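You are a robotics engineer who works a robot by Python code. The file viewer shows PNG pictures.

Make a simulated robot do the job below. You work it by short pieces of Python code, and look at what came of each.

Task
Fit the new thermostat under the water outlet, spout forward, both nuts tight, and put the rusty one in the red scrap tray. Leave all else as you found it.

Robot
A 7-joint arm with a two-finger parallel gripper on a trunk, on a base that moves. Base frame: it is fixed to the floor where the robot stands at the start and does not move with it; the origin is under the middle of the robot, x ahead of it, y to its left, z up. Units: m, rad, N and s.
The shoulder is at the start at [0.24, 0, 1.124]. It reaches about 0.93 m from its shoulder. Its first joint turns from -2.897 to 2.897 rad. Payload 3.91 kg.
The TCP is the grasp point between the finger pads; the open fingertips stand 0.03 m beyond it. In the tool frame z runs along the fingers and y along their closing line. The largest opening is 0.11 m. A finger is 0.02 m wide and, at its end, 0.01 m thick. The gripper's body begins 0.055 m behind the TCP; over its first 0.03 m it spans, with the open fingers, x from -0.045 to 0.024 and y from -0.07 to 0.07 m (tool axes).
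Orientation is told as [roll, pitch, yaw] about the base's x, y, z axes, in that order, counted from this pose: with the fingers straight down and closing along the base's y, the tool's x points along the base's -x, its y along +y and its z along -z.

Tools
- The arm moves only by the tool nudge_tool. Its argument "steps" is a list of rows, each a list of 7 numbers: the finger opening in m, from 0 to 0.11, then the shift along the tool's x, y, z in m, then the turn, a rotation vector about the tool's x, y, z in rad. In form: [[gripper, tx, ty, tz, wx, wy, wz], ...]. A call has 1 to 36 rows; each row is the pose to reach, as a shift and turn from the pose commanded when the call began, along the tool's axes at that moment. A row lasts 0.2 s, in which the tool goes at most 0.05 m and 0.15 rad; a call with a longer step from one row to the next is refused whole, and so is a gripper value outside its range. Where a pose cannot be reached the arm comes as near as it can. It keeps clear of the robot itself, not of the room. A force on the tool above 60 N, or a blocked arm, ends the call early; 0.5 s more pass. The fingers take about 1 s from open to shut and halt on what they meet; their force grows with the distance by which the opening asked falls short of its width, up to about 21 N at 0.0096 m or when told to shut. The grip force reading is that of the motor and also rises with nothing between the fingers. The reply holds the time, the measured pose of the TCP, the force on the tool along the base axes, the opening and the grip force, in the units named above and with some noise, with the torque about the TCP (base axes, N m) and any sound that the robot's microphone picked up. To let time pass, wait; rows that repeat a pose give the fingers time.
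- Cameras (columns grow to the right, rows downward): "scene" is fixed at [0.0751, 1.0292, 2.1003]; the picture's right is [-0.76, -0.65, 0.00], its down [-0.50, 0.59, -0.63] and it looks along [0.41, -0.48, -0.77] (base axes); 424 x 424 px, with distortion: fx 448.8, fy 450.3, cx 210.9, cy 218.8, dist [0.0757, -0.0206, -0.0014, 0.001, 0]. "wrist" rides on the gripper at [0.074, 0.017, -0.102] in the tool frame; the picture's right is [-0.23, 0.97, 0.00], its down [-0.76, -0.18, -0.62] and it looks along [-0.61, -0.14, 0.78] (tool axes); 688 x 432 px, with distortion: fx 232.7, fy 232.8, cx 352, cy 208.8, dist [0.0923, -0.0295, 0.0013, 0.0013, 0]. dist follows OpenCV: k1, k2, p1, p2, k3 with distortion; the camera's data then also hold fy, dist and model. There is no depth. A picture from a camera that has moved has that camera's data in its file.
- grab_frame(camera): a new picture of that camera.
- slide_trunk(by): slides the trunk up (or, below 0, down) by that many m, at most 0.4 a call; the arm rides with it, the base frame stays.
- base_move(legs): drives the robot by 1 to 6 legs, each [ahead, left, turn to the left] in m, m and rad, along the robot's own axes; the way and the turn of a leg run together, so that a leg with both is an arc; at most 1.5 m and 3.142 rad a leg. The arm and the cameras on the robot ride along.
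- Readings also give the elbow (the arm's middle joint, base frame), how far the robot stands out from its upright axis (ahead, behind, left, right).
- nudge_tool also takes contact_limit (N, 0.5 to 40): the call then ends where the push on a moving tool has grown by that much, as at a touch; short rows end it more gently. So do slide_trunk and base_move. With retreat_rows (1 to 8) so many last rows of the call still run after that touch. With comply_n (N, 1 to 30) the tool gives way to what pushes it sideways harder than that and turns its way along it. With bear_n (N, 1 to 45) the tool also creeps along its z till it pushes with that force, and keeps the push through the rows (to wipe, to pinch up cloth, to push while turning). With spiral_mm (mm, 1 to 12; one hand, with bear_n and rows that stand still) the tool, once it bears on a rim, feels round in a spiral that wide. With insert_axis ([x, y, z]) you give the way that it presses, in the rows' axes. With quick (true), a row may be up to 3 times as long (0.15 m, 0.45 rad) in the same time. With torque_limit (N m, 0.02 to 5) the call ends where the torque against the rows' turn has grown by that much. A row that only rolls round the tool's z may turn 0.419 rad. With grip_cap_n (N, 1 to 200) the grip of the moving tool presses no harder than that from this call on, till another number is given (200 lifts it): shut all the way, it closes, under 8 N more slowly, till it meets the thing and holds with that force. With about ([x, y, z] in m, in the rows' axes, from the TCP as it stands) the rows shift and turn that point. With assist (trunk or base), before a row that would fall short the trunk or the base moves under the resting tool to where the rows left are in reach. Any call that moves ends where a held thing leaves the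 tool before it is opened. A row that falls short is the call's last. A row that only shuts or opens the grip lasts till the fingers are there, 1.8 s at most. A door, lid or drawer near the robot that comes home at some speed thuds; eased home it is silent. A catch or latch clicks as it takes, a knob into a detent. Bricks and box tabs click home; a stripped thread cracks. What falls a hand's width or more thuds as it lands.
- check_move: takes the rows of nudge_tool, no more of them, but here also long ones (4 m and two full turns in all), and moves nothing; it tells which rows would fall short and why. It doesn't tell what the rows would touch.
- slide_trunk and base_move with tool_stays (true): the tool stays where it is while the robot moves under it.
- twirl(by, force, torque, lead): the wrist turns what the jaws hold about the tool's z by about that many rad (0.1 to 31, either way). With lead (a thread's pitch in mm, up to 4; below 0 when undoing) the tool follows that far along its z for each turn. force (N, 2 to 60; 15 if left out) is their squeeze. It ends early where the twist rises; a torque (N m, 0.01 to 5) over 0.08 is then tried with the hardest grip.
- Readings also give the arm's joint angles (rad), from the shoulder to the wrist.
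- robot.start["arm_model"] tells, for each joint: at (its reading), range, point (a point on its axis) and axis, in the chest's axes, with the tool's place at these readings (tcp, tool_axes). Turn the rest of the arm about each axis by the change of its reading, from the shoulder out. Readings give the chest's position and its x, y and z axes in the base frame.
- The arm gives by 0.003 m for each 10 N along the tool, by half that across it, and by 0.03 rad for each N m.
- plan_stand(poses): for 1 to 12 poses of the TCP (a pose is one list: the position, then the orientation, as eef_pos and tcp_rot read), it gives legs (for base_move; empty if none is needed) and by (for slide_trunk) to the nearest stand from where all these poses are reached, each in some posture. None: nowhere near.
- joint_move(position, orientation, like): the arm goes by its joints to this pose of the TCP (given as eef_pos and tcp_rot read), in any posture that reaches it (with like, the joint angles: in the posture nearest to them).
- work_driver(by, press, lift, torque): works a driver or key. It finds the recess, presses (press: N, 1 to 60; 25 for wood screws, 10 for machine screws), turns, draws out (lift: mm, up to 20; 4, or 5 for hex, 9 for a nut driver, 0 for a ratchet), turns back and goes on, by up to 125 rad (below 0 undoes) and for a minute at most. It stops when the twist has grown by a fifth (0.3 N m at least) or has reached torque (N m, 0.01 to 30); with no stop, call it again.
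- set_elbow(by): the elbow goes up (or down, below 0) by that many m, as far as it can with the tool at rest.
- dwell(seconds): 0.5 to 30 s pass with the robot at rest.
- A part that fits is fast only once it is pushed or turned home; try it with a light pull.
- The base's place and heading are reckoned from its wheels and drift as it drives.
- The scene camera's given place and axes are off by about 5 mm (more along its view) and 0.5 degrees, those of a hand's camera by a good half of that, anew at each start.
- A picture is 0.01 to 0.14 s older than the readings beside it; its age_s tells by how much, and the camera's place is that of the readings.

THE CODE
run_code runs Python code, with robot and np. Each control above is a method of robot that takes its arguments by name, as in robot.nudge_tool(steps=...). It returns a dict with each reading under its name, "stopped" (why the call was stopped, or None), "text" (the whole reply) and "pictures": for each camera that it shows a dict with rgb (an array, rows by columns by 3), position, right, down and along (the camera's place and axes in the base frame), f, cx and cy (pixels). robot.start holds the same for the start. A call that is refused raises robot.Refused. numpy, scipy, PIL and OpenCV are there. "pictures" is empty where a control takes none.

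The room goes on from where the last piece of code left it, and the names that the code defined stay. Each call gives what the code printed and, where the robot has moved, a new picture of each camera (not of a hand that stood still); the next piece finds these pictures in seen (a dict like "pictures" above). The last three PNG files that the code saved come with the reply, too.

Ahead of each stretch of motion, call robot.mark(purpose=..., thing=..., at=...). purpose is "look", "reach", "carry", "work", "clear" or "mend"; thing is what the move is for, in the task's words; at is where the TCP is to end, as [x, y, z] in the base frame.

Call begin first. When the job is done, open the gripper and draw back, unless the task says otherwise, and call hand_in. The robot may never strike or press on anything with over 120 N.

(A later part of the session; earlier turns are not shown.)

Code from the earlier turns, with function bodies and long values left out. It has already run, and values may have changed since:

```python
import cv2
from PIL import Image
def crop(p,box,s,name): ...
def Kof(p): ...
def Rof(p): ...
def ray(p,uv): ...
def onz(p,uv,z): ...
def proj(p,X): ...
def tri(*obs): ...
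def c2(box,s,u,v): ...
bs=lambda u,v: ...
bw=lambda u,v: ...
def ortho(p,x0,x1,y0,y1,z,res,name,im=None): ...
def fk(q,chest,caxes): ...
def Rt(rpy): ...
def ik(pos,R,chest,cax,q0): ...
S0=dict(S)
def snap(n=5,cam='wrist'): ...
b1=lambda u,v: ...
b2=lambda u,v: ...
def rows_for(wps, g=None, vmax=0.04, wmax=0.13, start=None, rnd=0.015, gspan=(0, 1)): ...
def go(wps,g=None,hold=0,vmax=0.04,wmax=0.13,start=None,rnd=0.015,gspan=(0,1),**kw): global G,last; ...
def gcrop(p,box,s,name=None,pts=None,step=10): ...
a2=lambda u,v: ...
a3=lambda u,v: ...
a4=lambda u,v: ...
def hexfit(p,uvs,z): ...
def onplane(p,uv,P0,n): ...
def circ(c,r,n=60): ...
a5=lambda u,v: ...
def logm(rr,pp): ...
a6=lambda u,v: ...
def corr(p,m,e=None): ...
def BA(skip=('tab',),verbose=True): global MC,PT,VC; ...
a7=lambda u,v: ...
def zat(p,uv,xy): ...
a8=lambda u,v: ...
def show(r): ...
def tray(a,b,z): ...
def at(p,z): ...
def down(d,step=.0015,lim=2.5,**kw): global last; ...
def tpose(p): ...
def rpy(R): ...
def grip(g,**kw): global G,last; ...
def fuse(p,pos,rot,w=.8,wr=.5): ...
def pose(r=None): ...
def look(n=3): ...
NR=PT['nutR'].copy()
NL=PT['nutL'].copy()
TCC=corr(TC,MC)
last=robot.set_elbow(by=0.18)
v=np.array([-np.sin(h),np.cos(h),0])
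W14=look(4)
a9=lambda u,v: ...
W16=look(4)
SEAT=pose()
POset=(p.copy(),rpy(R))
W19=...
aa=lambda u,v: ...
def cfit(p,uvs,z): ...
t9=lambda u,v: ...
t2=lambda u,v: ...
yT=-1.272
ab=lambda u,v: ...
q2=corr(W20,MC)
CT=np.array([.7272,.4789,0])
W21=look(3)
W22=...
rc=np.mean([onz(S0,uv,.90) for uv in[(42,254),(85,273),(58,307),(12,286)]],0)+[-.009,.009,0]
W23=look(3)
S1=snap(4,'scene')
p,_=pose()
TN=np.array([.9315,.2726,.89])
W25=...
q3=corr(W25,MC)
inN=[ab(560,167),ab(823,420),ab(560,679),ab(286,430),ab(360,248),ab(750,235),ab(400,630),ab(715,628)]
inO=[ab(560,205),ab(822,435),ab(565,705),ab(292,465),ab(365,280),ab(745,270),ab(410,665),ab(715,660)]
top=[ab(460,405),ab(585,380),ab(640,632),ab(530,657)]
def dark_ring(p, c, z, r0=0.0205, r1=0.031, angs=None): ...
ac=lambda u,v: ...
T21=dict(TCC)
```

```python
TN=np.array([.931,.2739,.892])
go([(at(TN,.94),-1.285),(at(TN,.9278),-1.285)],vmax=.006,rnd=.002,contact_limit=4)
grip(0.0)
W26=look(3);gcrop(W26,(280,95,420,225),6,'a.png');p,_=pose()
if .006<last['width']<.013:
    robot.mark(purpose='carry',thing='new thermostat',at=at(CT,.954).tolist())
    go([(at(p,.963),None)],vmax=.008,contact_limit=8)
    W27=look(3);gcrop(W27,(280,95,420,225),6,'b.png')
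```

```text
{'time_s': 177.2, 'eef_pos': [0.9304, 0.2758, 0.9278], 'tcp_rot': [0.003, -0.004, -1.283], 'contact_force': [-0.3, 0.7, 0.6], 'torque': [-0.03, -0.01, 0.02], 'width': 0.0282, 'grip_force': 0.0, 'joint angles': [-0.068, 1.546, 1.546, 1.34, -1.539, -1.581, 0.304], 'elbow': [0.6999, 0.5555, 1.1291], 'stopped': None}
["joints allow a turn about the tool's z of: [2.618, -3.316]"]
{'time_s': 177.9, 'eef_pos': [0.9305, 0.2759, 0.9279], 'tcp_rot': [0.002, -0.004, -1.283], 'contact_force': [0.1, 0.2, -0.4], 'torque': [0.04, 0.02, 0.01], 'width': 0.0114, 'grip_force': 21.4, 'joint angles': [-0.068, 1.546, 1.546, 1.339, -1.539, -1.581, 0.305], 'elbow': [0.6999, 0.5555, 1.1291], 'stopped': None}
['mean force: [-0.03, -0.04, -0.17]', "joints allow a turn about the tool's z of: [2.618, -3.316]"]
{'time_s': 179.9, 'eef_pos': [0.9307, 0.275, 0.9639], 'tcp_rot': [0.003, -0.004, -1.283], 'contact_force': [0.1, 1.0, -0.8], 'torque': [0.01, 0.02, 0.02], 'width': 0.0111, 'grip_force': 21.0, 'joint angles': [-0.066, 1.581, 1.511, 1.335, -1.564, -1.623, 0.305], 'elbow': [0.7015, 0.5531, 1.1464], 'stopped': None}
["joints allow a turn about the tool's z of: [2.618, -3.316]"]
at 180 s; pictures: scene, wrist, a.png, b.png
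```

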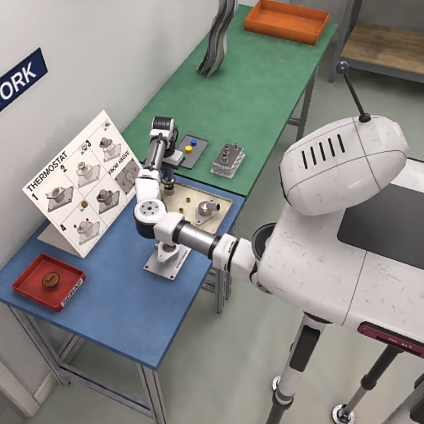

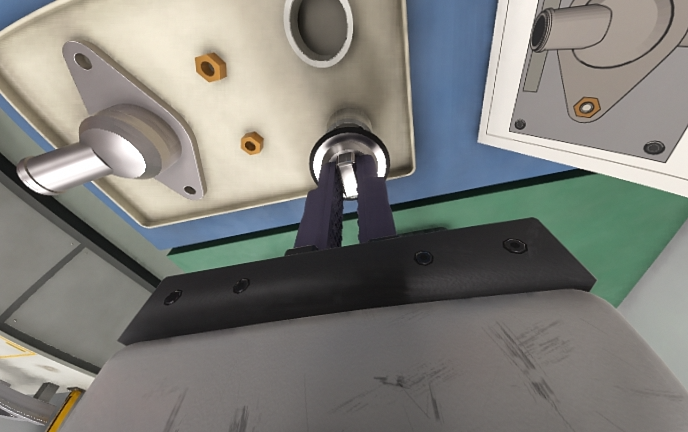

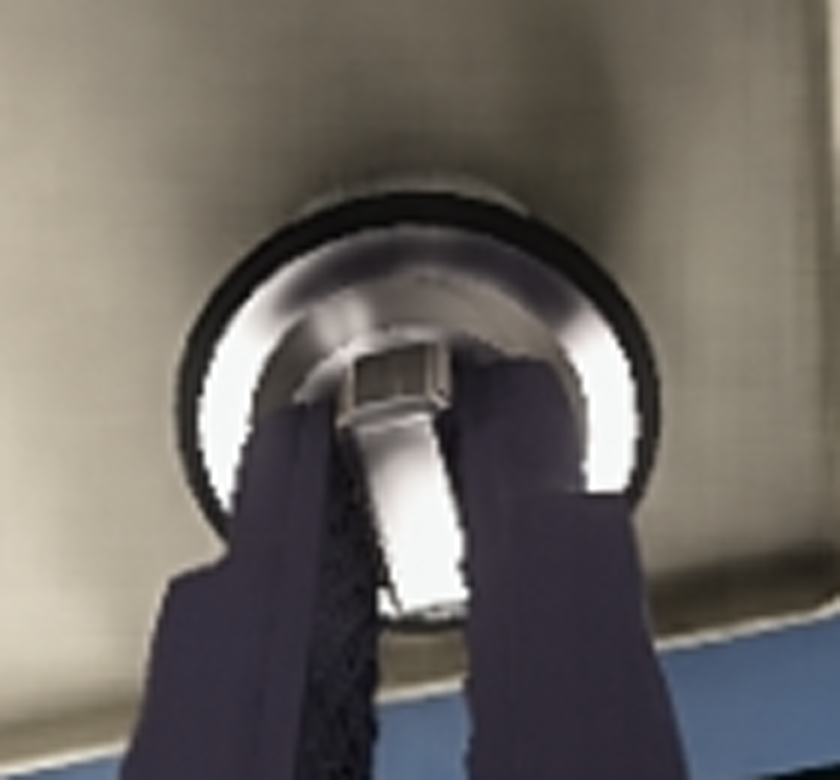

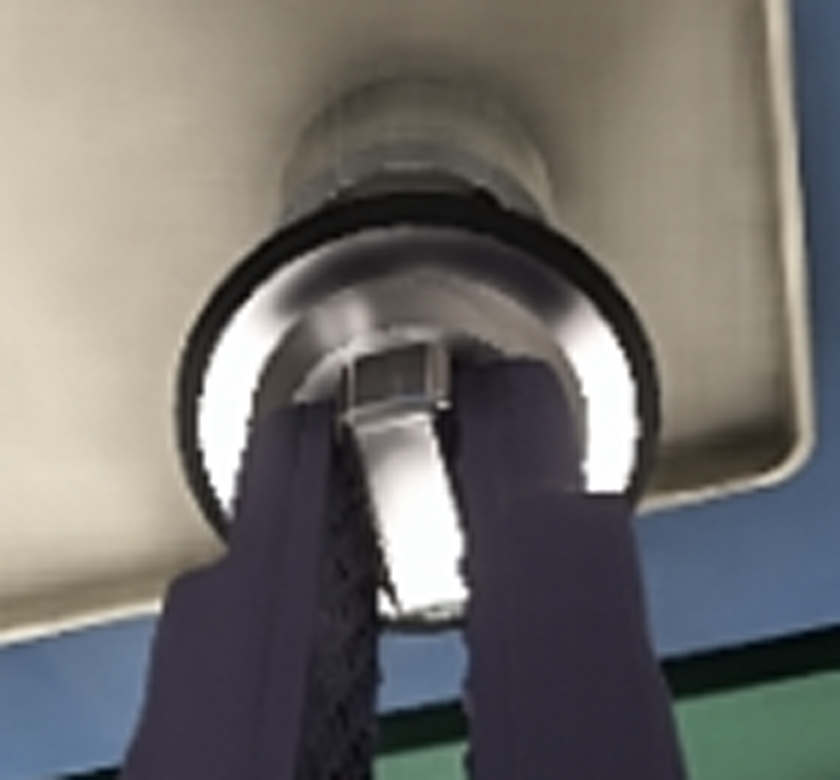

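```python
p,_=pose();HT=np.array([.7273,.4798,0])
go([([p[0]-.015,p[1]+.015,1.02],-1.283),(at(HT,1.028),-1.275),(at(HT,.988),-1.275)],vmax=.035)
W28=look(4);gcrop(W28,(280,80,420,225),6,'b.png')
def bolt(p,X,R=9):
    uv=proj(p,X)[0];g=cv2.cvtColor(p['rgb'],cv2.COLOR_RGB2GRAY).astype(np.float32)
    return uv
def shift_to(ref,cur,pts,half=.009,res=.0002):
    # apparent displacement of known plate points between two views
    out=[]
    for X in pts:
        a=cv2.cvtColor(ortho(ref,X[0]-half,X[0]+half,X[1]-half,X[1]+half,X[2],res,None),cv2.COLOR_RGB2GRAY)
        H=half+.005
        b=cv2.cvtColor(ortho(cur,X[0]-H,X[0]+H,X[1]-H,X[1]+H,X[2],res,None),cv2.COLOR_RGB2GRAY)
        m=cv2.matchTemplate(b,a,cv2.TM_CCOEFF_NORMED);_,sc,_,loc=cv2.minMaxLoc(m)
        out.append([.005-loc[1]*res,.005-loc[0]*res,sc])
    return np.array(out)
print(shift_to(corr(W22,MC),corr(W28,MC),[PT['bNL'],PT['bFR'],at(NL,.933),at(NL+.01*v,.917)]))
print(tpose(W22)[0],tpose(W28)[0],rpy(tpose(W28)[1]))
```

```text
{'time_s': 182.8, 'eef_pos': [0.7277, 0.4791, 0.9863], 'tcp_rot': [-0.003, -0.002, -1.275], 'contact_force': [0.5, -0.6, -0.9], 'torque': [0.01, -0.02, 0.01], 'width': 0.0111, 'grip_force': 21.6, 'joint angles': [-0.873, 1.607, 1.436, 2.231, -1.686, -1.653, 0.204], 'elbow': [0.5246, 0.779, 1.1567], 'stopped': None}
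["joints allow a turn about the tool's z of: [2.793, -3.316]"]
[[ 0.0008  0.0002  0.9927]
 [-0.0004  0.001   0.9884]
 [ 0.0002  0.0004  0.963 ]
 [ 0.      0.0004  0.9533]]
[0.7278 0.4804 0.9891] [0.7273 0.4786 0.9865] [-0.0038 -0.0029 -1.2754]
at 183 s; pictures: scene, wrist, b.png
```

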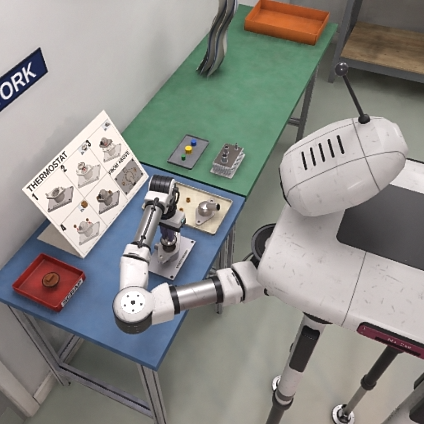

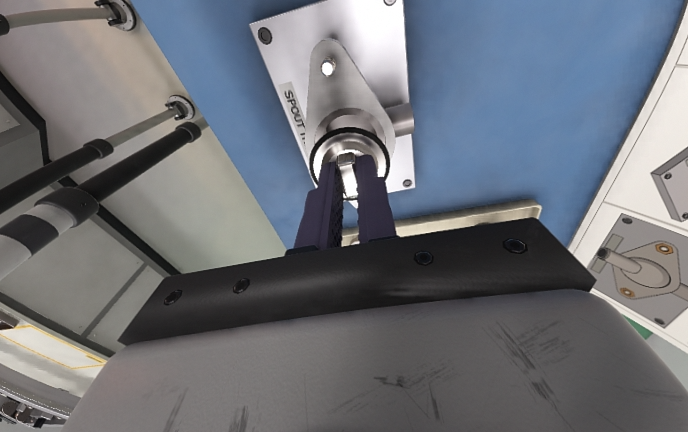

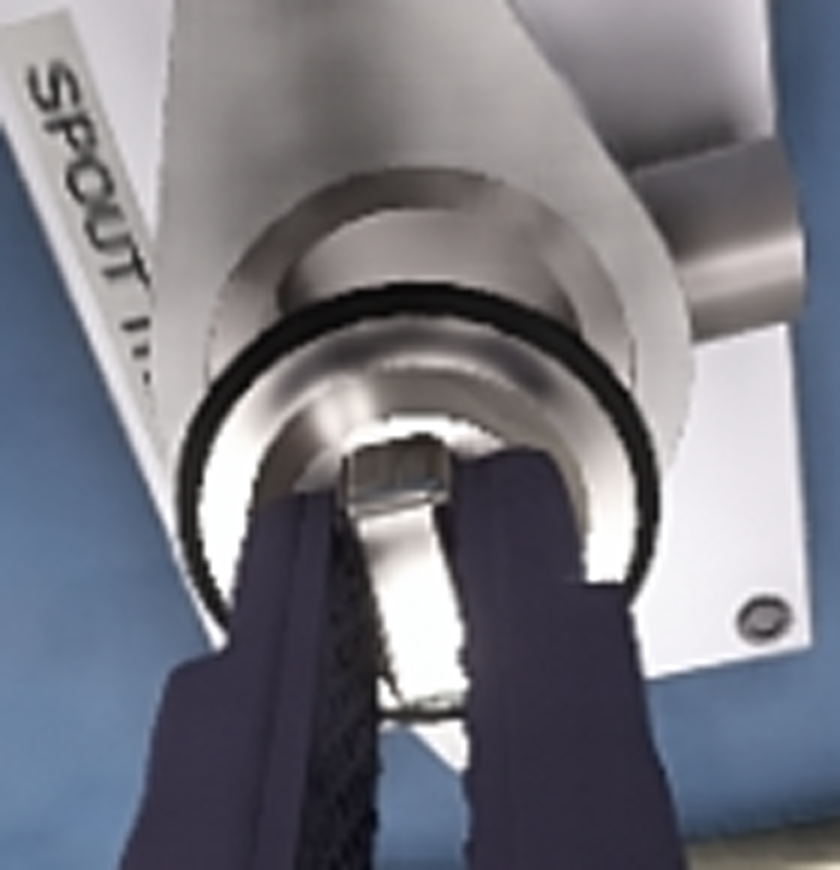

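```python
HT=np.array([.7269,.4797,0])
go([(at(HT,.961),None)],vmax=.007,contact_limit=4)
W29=look(3);gcrop(W29,(280,95,420,225),6,'a.png')
if not last['stopped']: down(.011,step=.0015,lim=4)
W30=look(3);gcrop(W30,(280,95,420,225),6,'b.png');print(tpose(W30)[0])
print(shift_to(corr(W21,MC),corr(W30,MC),[PT['bNL'],PT['bFR'],at(NL,.933),at(NL+.01*v,.917)]))
```

```text
{'time_s': 184.3, 'eef_pos': [0.7266, 0.4797, 0.9623], 'tcp_rot': [-0.003, -0.002, -1.275], 'contact_force': [0.0, 0.1, -0.9], 'torque': [-0.02, 0.01, 0.03], 'width': 0.0111, 'grip_force': 21.1, 'joint angles': [-0.878, 1.574, 1.491, 2.238, -1.627, -1.63, 0.208], 'elbow': [0.5244, 0.7787, 1.143], 'stopped': None}
["joints allow a turn about the tool's z of: [2.793, -3.142]"]
{'time_s': 186.5, 'eef_pos': [0.7259, 0.481, 0.954], 'tcp_rot': [-0.003, -0.002, -1.275], 'contact_force': [-1.0, 0.1, 1.5], 'torque': [0.04, -0.06, 0.0], 'width': 0.0111, 'grip_force': 21.3, 'joint angles': [-0.881, 1.562, 1.518, 2.241, -1.599, -1.616, 0.209], 'elbow': [0.5241, 0.7797, 1.1428], 'stopped': "stopped in row 8: the force on the tool changed by as much as was asked; the commanded pose now lies on the row's line, as far along as the tool got"}
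["joints allow a turn about the tool's z of: [2.793, -3.142]", "stopped in row 8: the force on the tool changed by as much as was asked; the commanded pose now lies on the row's line, as far along as the tool got"]
[0.7263 0.4804 0.9545]
[[ 0.0002 -0.0004  0.9925]
 [-0.0008  0.0006  0.9959]
 [ 0.     -0.0002  0.9547]
 [-0.0004 -0.0002  0.9779]]
at 187 s; pictures: scene, wrist, a.png, b.png
```

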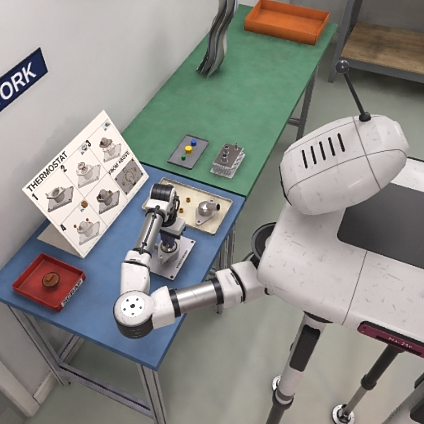

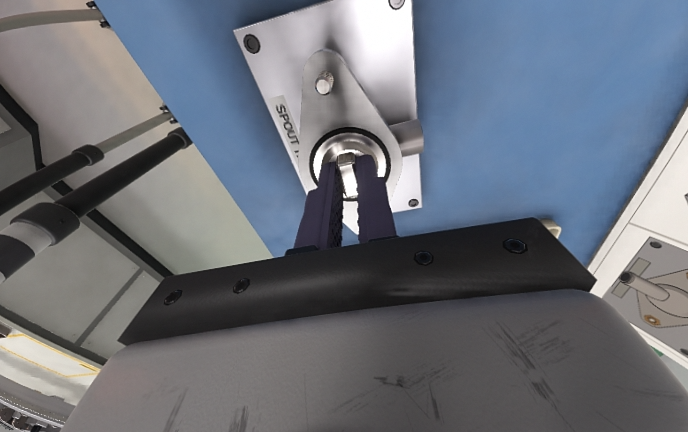

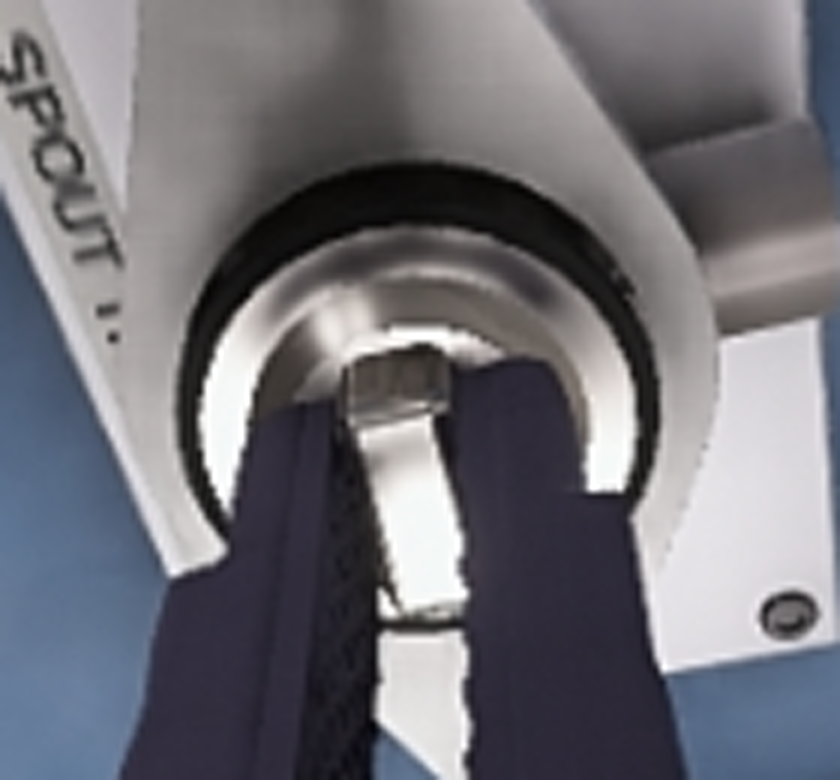

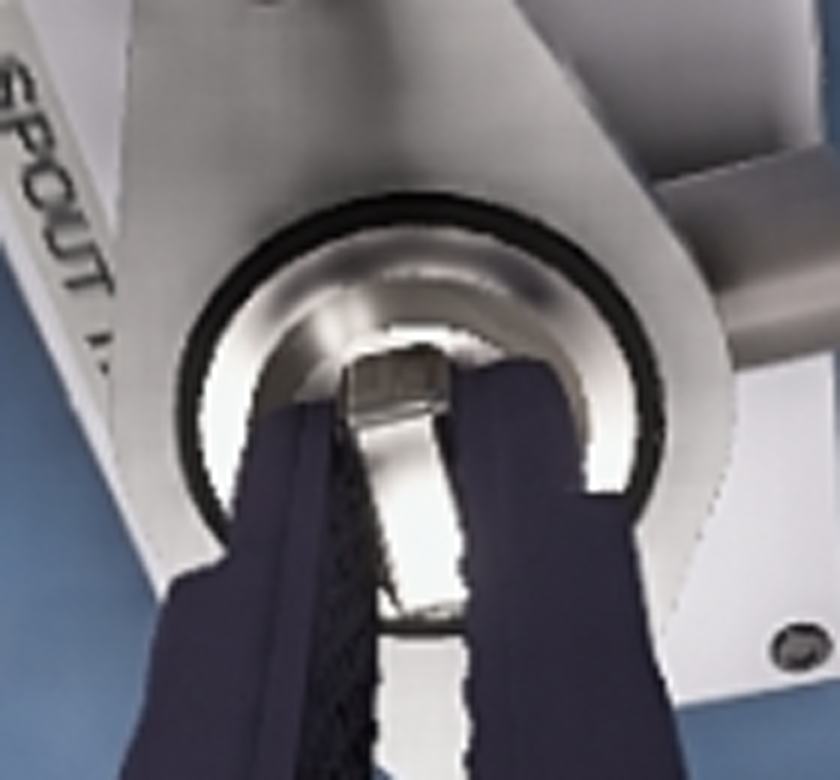

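```python
def tview(w): t=dict(TCC);t['rgb']=w['rgb'];return t
ims=[ortho(tview(w),-.036,.036,-.036,.036,.036,.00012,None) for w in(W21,W30,W22,W28)]
ims=[(255*(i/255.)**.55).astype(np.uint8)[:600,:600] for i in ims]
Image.fromarray(np.r_[np.concatenate(ims[:2],1),np.concatenate(ims[2:],1)]).save('a.png')
for n,w in[('old seat',W21),('new seat',W30),('old up',W22),('new up',W28),('old tray',W23),('new stand',W26),('new lifted',W27)]:
    an=np.r_[np.linspace(-1.9,-.9,14),np.linspace(.9,1.9,14)]
    pts=dark_ring(tview(w),[0,0],.036,.0255,.030,an);print(n,cfit(TCC,pts,.036))
```

```text
old seat (array([-0.0016, -0.0004]), np.float64(0.027222609018857806))
new seat (array([-0.0004, -0.0001]), np.float64(0.02697076378845065))
old up (array([0.    , 0.0001]), np.float64(0.026371619886281266))
new up (array([ 0.0003, -0.0002]), np.float64(0.026613613105499236))
old tray (array([-0.    ,  0.0001]), np.float64(0.02644322344413479))
new stand (array([ 0.0002, -0.0001]), np.float64(0.02662841600639944))
new lifted (array([ 0.0002, -0.0002]), np.float64(0.026639665390080572))
at 187 s; pictures: a.png
```

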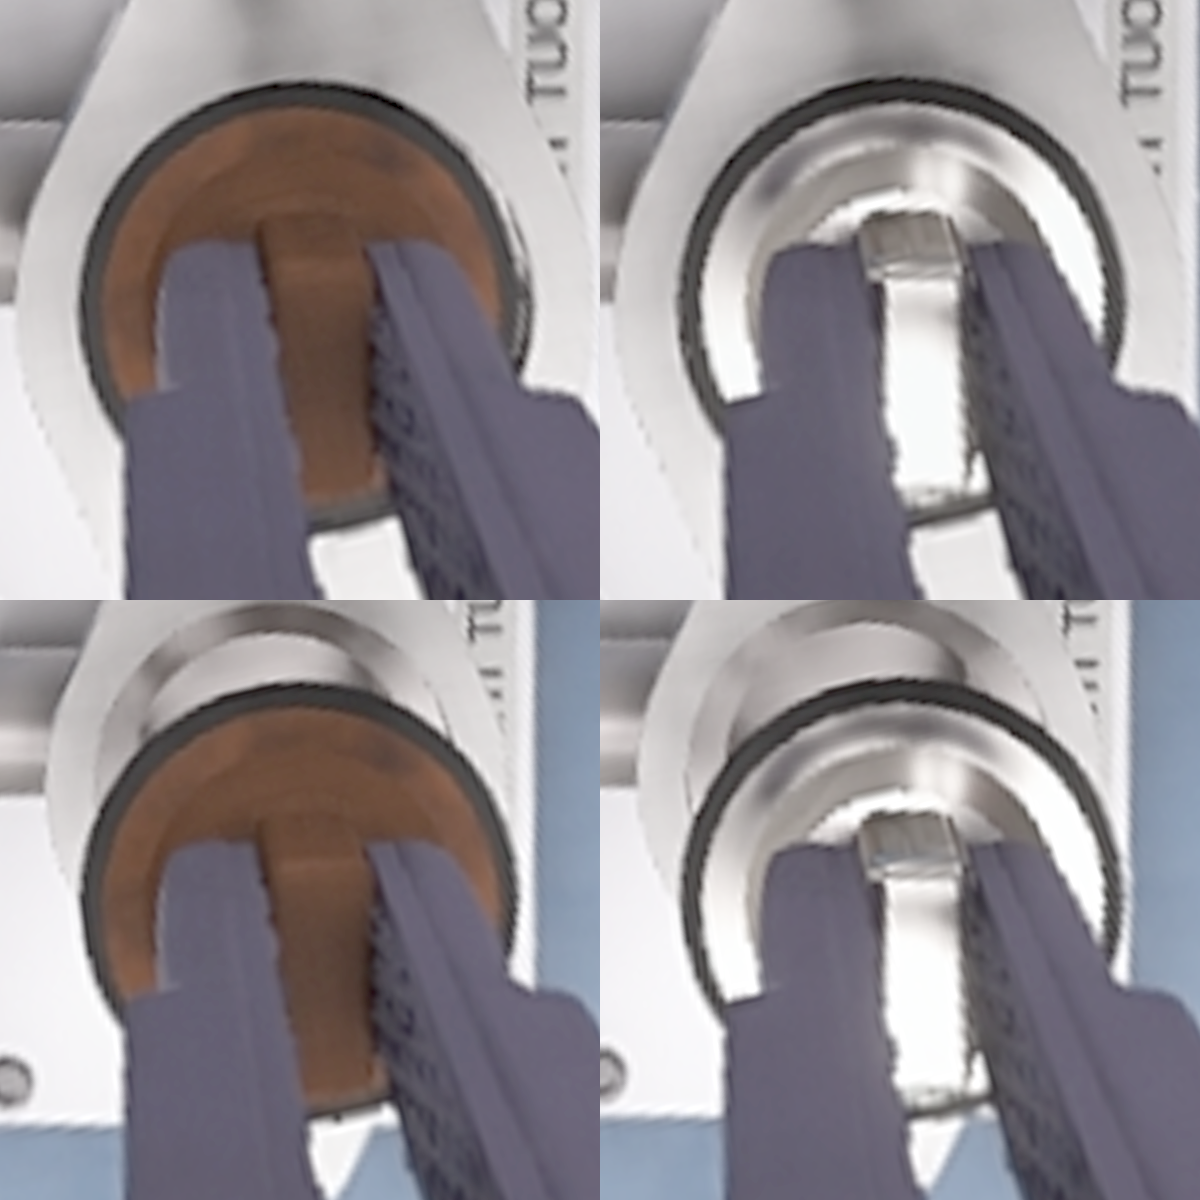

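```python
robot.mark(purpose='work',thing='new thermostat',at=[.7266,.48,.9535])
last=robot.nudge_tool(steps=[[0,-.0006,0,.0005,0,0,0],[0,-.0012,0,.001,0,0,0],[0,-.0012,0,.002,0,0,0],[0,-.0012,0,.002,0,0,0],[0,-.0012,0,.002,0,0,0]]);show(last)
W31=look(3);print(tpose(W31)[0])
ims=[ortho(tview(w),-.036,.036,-.036,.036,.036,.00012,None) for w in(W30,W31)]
Image.fromarray(np.concatenate([(255*(i/255.)**.7).astype(np.uint8) for i in ims],1)).save('a.png')
```

```text
{'time_s': 187.6, 'eef_pos': [0.7271, 0.4807, 0.953], 'tcp_rot': [-0.003, -0.002, -1.275], 'contact_force': [0.3, 0.1, -0.5], 'torque': [0.0, -0.01, 0.02], 'width': 0.0111, 'grip_force': 20.9, 'joint angles': [-0.878, 1.559, 1.524, 2.238, -1.595, -1.614, 0.208], 'elbow': [0.5255, 0.7787, 1.1434], 'stopped': None}
['mean force: [0.11, -0.18, -0.72]', "joints allow a turn about the tool's z of: [2.793, -3.142]"]
[0.7274 0.4803 0.9531]
at 188 s; pictures: scene, wrist, a.png
```

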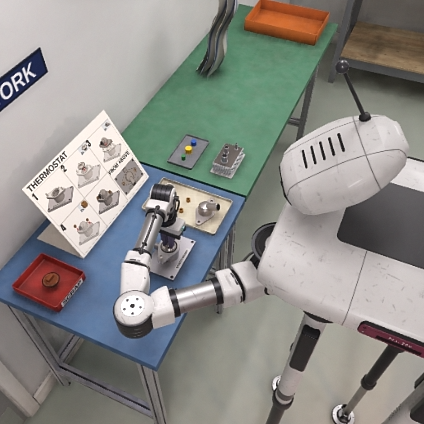

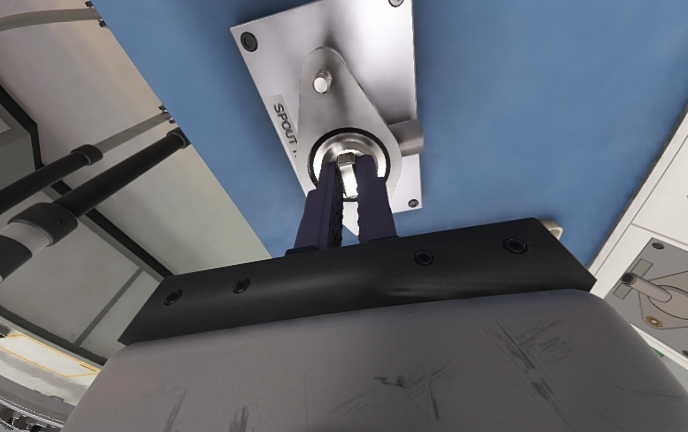

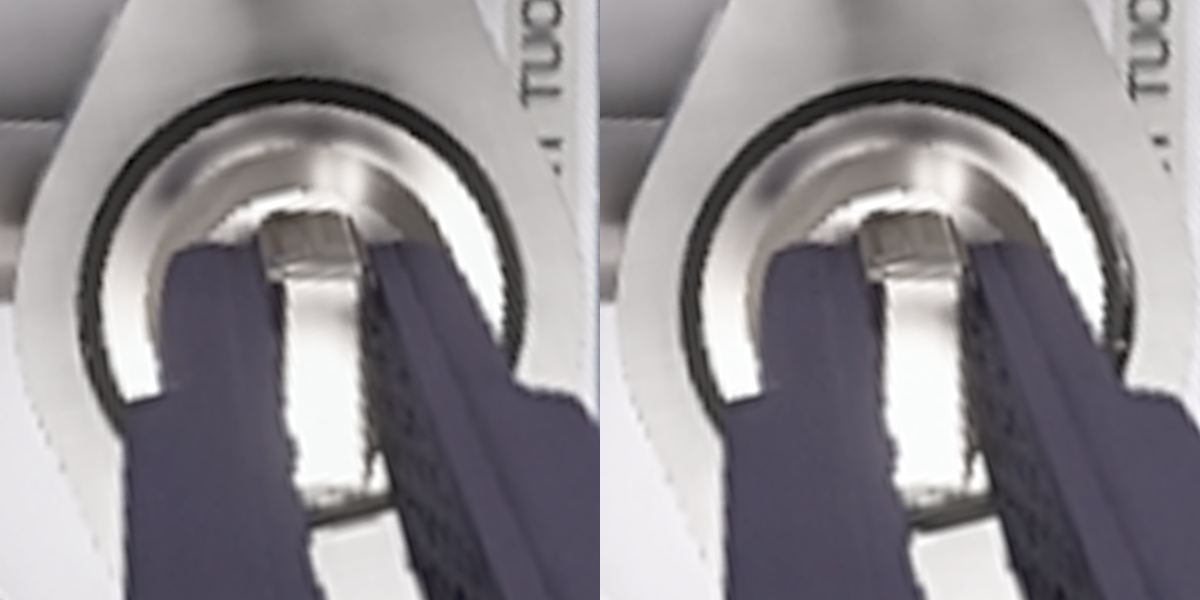

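```python
down(.005,step=.001,lim=5)
W32=look(3);print(tpose(W32)[0])
ims=[ortho(tview(w),-.036,.036,-.036,.036,.036,.00012,None) for w in(W21,W32)]
Image.fromarray(np.concatenate([(255*(i/255.)**.7).astype(np.uint8) for i in ims],1)).save('a.png')
```

```text
{'time_s': 189.0, 'eef_pos': [0.727, 0.4802, 0.9529], 'tcp_rot': [-0.003, -0.002, -1.275], 'contact_force': [-0.2, 0.1, 0.7], 'torque': [-0.04, -0.01, 0.02], 'width': 0.0111, 'grip_force': 21.1, 'joint angles': [-0.878, 1.557, 1.525, 2.239, -1.592, -1.614, 0.208], 'elbow': [0.5193, 0.7787, 1.1421], 'stopped': "stopped in row 4: the force on the tool changed by as much as was asked; the commanded pose now lies on the row's line, as far along as the tool got"}
["joints allow a turn about the tool's z of: [2.793, -3.142]", "stopped in row 4: the force on the tool changed by as much as was asked; the commanded pose now lies on the row's line, as far along as the tool got"]
[0.7277 0.48   0.9527]
at 189 s; pictures: scene, wrist, a.png
```

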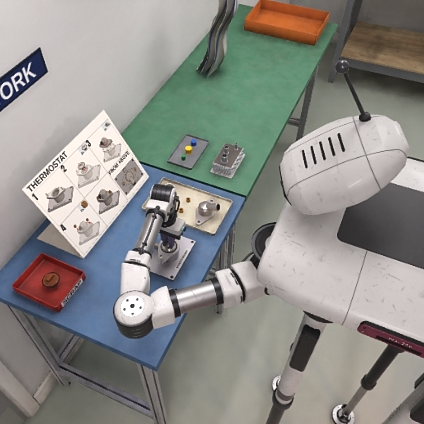

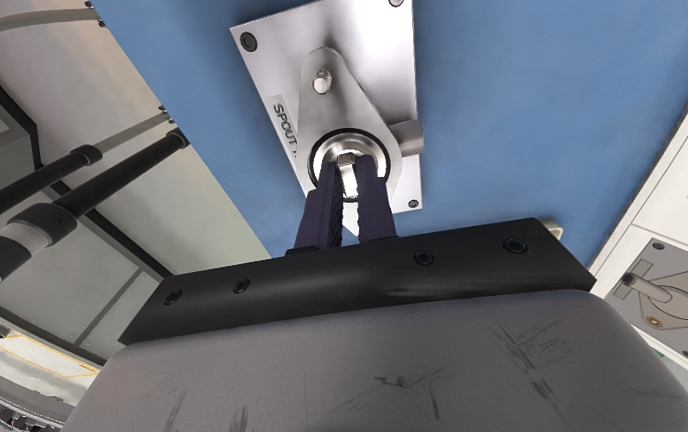

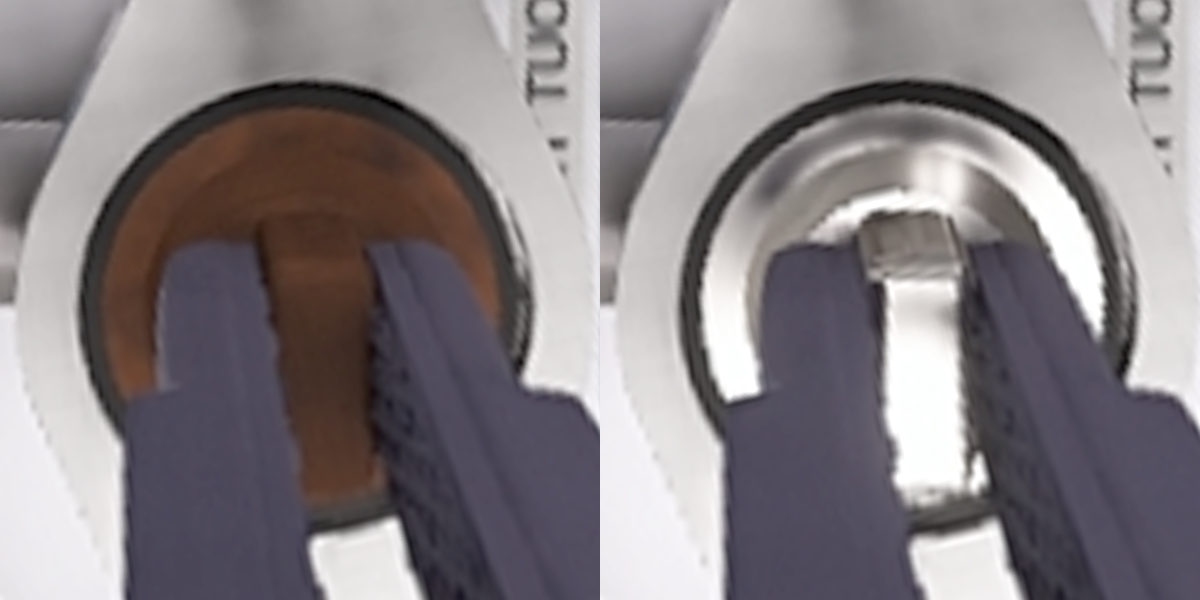

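```python
p,_=pose()
robot.mark(purpose='clear',thing='new thermostat',at=at(p,1.0).tolist())
grip(.028)
W33=look(3);gcrop(W33,(280,95,420,225),6,'a.png')
PO=POset[0]
robot.mark(purpose='reach',thing='water outlet',at=PO.tolist())
go([(at(p,.99),-1.26),(at(p*.55+PO*.45,1.025),-.5),(at(PO,1.0),.22),(at(PO,.945),.289)],g=.068,gspan=(.25,1),wmax=.14)
W34=look(4);gcrop(W34,(220,60,480,240),5,'b.png')
```

```text
{'time_s': 189.7, 'eef_pos': [0.727, 0.4802, 0.9529], 'tcp_rot': [-0.003, -0.004, -1.275], 'contact_force': [0.7, -0.5, 0.2], 'torque': [-0.02, 0.01, 0.01], 'width': 0.0285, 'grip_force': 0.1, 'joint angles': [-0.878, 1.557, 1.525, 2.239, -1.592, -1.614, 0.208], 'elbow': [0.5193, 0.7787, 1.1421], 'stopped': None}
['mean force: [0.05, -0.02, 0.2]', "joints allow a turn about the tool's z of: [2.793, -3.142]"]
{'time_s': 193.0, 'eef_pos': [0.7643, 0.2626, 0.9424], 'tcp_rot': [0.007, 0.0, 0.29], 'contact_force': [0.5, -0.1, -0.4], 'torque': [-0.01, 0.02, -0.01], 'width': 0.0682, 'grip_force': 0.1, 'joint angles': [-0.229, 1.688, 1.646, 1.958, -1.651, -1.464, -1.717], 'elbow': [0.6789, 0.6085, 1.1868], 'stopped': None}
["joints allow a turn about the tool's z of: [4.712, -1.222]"]
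at 193 s; pictures: scene, wrist, a.png, b.png
```

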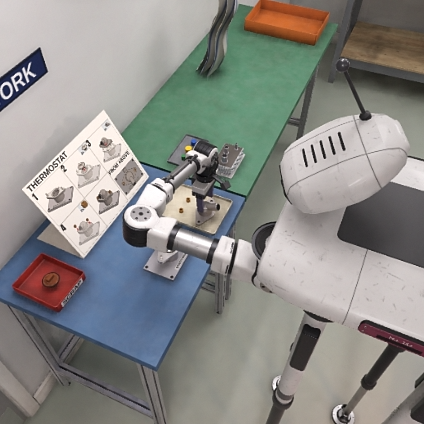

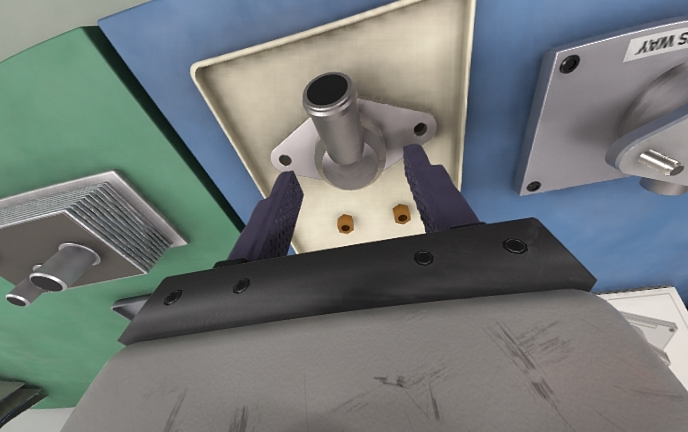

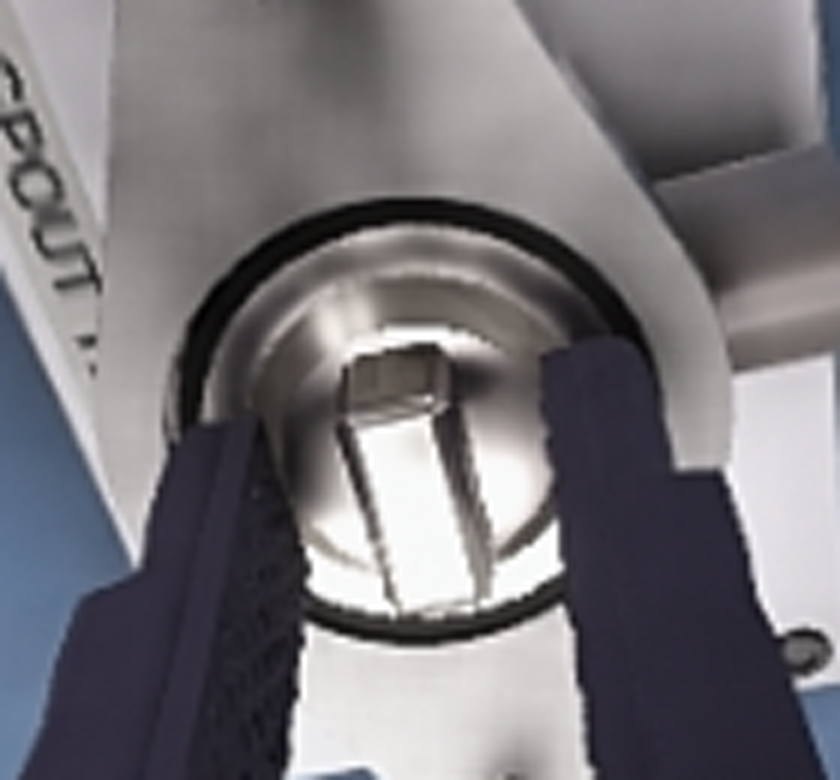

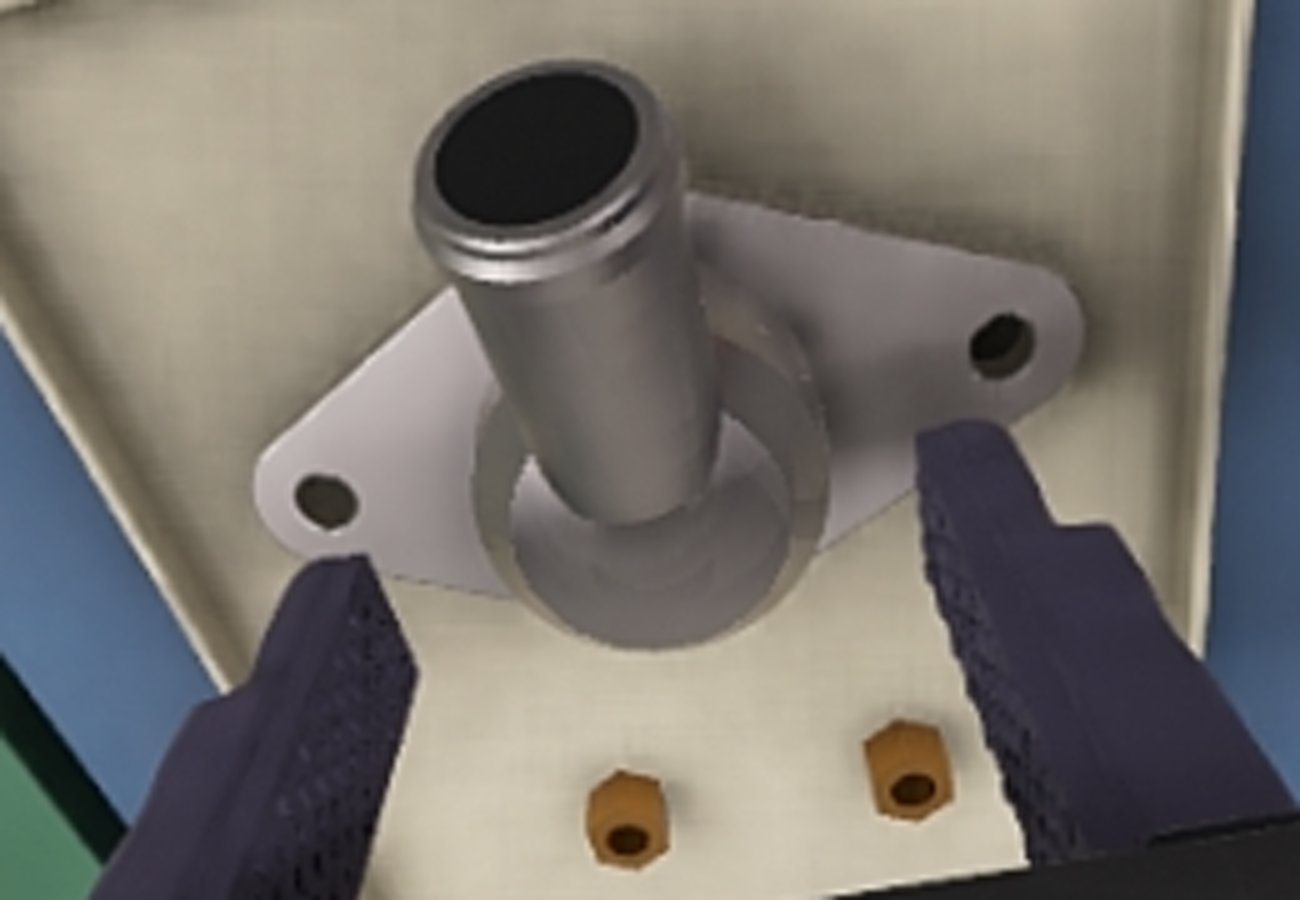

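```python
ad=lambda u,v:c2((220,60),5,u,v);q=corr(W34,MC)
hs=[onz(q,ad(327,502),.8712),onz(q,ad(1002,346),.8712)];oc=np.mean(hs,0);d=hs[1]-hs[0];print(oc,np.linalg.norm(d),np.arctan2(d[1],d[0])-np.pi/2)
if np.linalg.norm(oc[:2]-PO[:2])<.003:
    go([(at((oc+PO)/2,.9042),Rt([.003,0,.29]))],vmax=.015,contact_limit=6)
    grip(0.0)
    W35=look(3);p,R=pose();print(p,rpy(R));OG=rpy(R)
    robot.mark(purpose='carry',thing='water outlet',at=SEAT[0].tolist())
    Rg=Rt([OG[0],OG[1],.298])
    go([(at(p,1.005),None),(at(SEAT[0],1.015),Rg),(at(SEAT[0],.981),Rg)],vmax=.035)
    W36=look(4);gcrop(W36,(220,80,480,260),5,'b.png');print(tpose(W36)[0],rpy(tpose(W36)[1]))
```

```text
[0.7643 0.2623 0.8712] 0.1073677852772166 0.28720450175690404
{'time_s': 194.9, 'eef_pos': [0.7648, 0.26, 0.9051], 'tcp_rot': [0.007, 0.001, 0.288], 'contact_force': [0.7, -0.5, 0.1], 'torque': [0.03, 0.03, 0.02], 'width': 0.0682, 'grip_force': 0.1, 'joint angles': [-0.22, 1.632, 1.707, 1.951, -1.576, -1.429, -1.721], 'elbow': [0.681, 0.6092, 1.1626], 'stopped': None}
["joints allow a turn about the tool's z of: [4.712, -1.222]"]
{'time_s': 195.9, 'eef_pos': [0.7646, 0.2604, 0.9048], 'tcp_rot': [0.0, -0.005, 0.288], 'contact_force': [0.5, -0.9, 0.2], 'torque': [0.06, 0.02, 0.03], 'width': 0.0518, 'grip_force': 20.9, 'joint angles': [-0.223, 1.642, 1.712, 1.958, -1.581, -1.414, -1.724], 'elbow': [0.6808, 0.6078, 1.1672], 'stopped': None}
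['mean force: [0.37, 0.1, 0.0]', "joints allow a turn about the tool's z of: [4.712, -1.222]"]
[0.7654 0.2605 0.9049] [-0.0009 -0.0043  0.288 ]
{'time_s': 198.7, 'eef_pos': [0.7258, 0.4789, 0.9803], 'tcp_rot': [0.008, -0.002, 0.296], 'contact_force': [0.2, 0.3, -2.2], 'torque': [0.0, 0.01, 0.03], 'width': 0.0518, 'grip_force': 21.1, 'joint angles': [-0.878, 1.7, 1.508, 2.238, -1.707, -1.548, -1.365], 'elbow': [0.5214, 0.7756, 1.194], 'stopped': None}
["joints allow a turn about the tool's z of: [4.363, -1.745]"]
[0.7267 0.4788 0.9804] [ 0.0064 -0.0022  0.296 ]
at 199 s; pictures: scene, wrist, b.png
```

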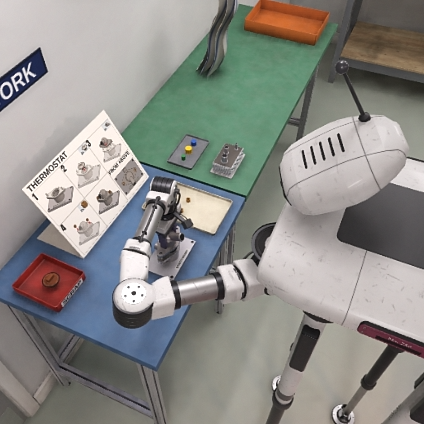

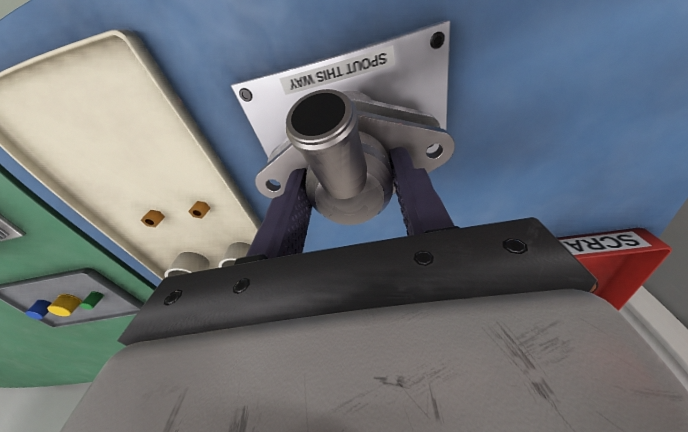

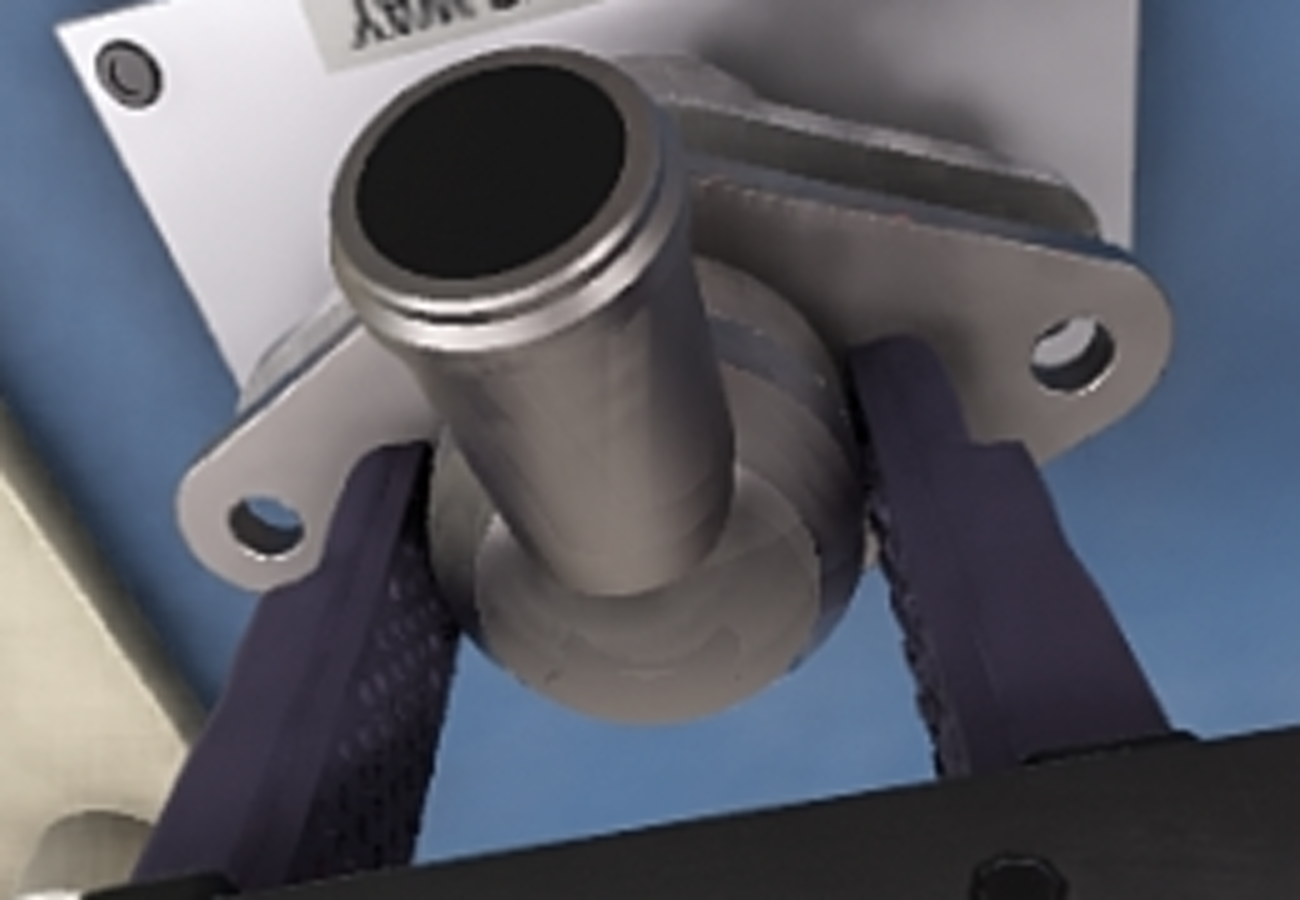

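```python
ae=lambda u,v:c2((220,80),5,u,v);af=lambda u,v:c2((200,60),4,u,v)
def holes_tool(a,b,L=.1076):
    for z in np.arange(.028,.04,.0001):
        A,B=onz(TCC,a,z),onz(TCC,b,z)
        if np.linalg.norm(A-B)>=L:return np.array([A,B])
Hold=holes_tool(af(291,508),af(940,367));Hnew=holes_tool(ae(266,526),ae(1072,354));print(Hold,Hnew)
def holes_w(w,H):
    p,R=tpose(w);return p+H@R.T
print('seated before',holes_w(W16,Hold),'studs',NR,NL)
print('studs in W16',onz(corr(W16,MC),ae(246,566),.9332),onz(corr(W16,MC),ae(1101,391),.9332))
print('now',holes_w(W36,Hnew))
lab=[PT['bNR'],PT['bNL'],PT['bNR']*.7+PT['bNL']*.3,PT['bNR']*.3+PT['bNL']*.7]
print(shift_to(corr(W16,MC),corr(W36,MC),lab));print(shift_to(corr(W14,MC),corr(W36,MC),lab))
```

```text
[[-0.0002 -0.054   0.0322]
 [ 0.0003  0.0536  0.0322]] [[ 0.0003 -0.054   0.0338]
 [ 0.0002  0.0537  0.0338]]
seated before [[0.7437 0.427  0.9248]
 [0.7119 0.5298 0.9255]] studs [0.7433 0.4278 0.9363] [0.7115 0.5306 0.9378]
studs in W16 [0.743  0.4269 0.9332] [0.7124 0.5308 0.9332]
now [[0.7422 0.4274 0.9463]
 [0.7108 0.5304 0.947 ]]
[[-0.0008  0.0002  0.9922]
 [-0.0008  0.0002  0.9892]
 [-0.0008  0.0002  0.8642]
 [-0.0008  0.0002  0.9843]]
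[[-0.0006  0.0004  0.9912]
 [-0.0004  0.0006  0.9928]
 [-0.0004  0.0006  0.6886]
 [-0.0004  0.0006  0.9811]]
at 199 s; pictures: none, as the robot has not moved
```

```python
p,R=pose()
d=R.T@np.array([0,0.0002,-.027]);n=13
last=robot.nudge_tool(steps=[[0]+list(d*(i+1)/n)+[0,0,0] for i in range(n)],contact_limit=5);show(last)
W37=look(4);gcrop(W37,(220,80,480,260),5,'b.png');print(holes_w(W37,Hnew));print(shift_to(corr(W16,MC),corr(W37,MC),lab))
```

```text
{'time_s': 201.9, 'eef_pos': [0.7266, 0.4786, 0.9586], 'tcp_rot': [0.003, -0.006, 0.297], 'contact_force': [-0.5, -0.3, -1.8], 'torque': [-0.01, 0.0, 0.03], 'width': 0.0518, 'grip_force': 21.0, 'joint angles': [-0.88, 1.667, 1.555, 2.244, -1.651, -1.524, -1.368], 'elbow': [0.5227, 0.776, 1.1789], 'stopped': "stopped in row 13: the force on the tool changed by as much as was asked; the commanded pose now lies on the row's line, as far along as the tool got"}
["joints allow a turn about the tool's z of: [4.363, -1.571]", "stopped in row 13: the force on the tool changed by as much as was asked; the commanded pose now lies on the row's line, as far along as the tool got"]
[[0.742  0.4268 0.9248]
 [0.7107 0.5298 0.9249]]
[[-0.0012 -0.0002  0.9915]
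 [-0.0012 -0.0002  0.993 ]
 [-0.0012 -0.0002  0.9955]
 [-0.0012 -0.0002  0.9914]]
at 202 s; pictures: scene, wrist, b.png
```

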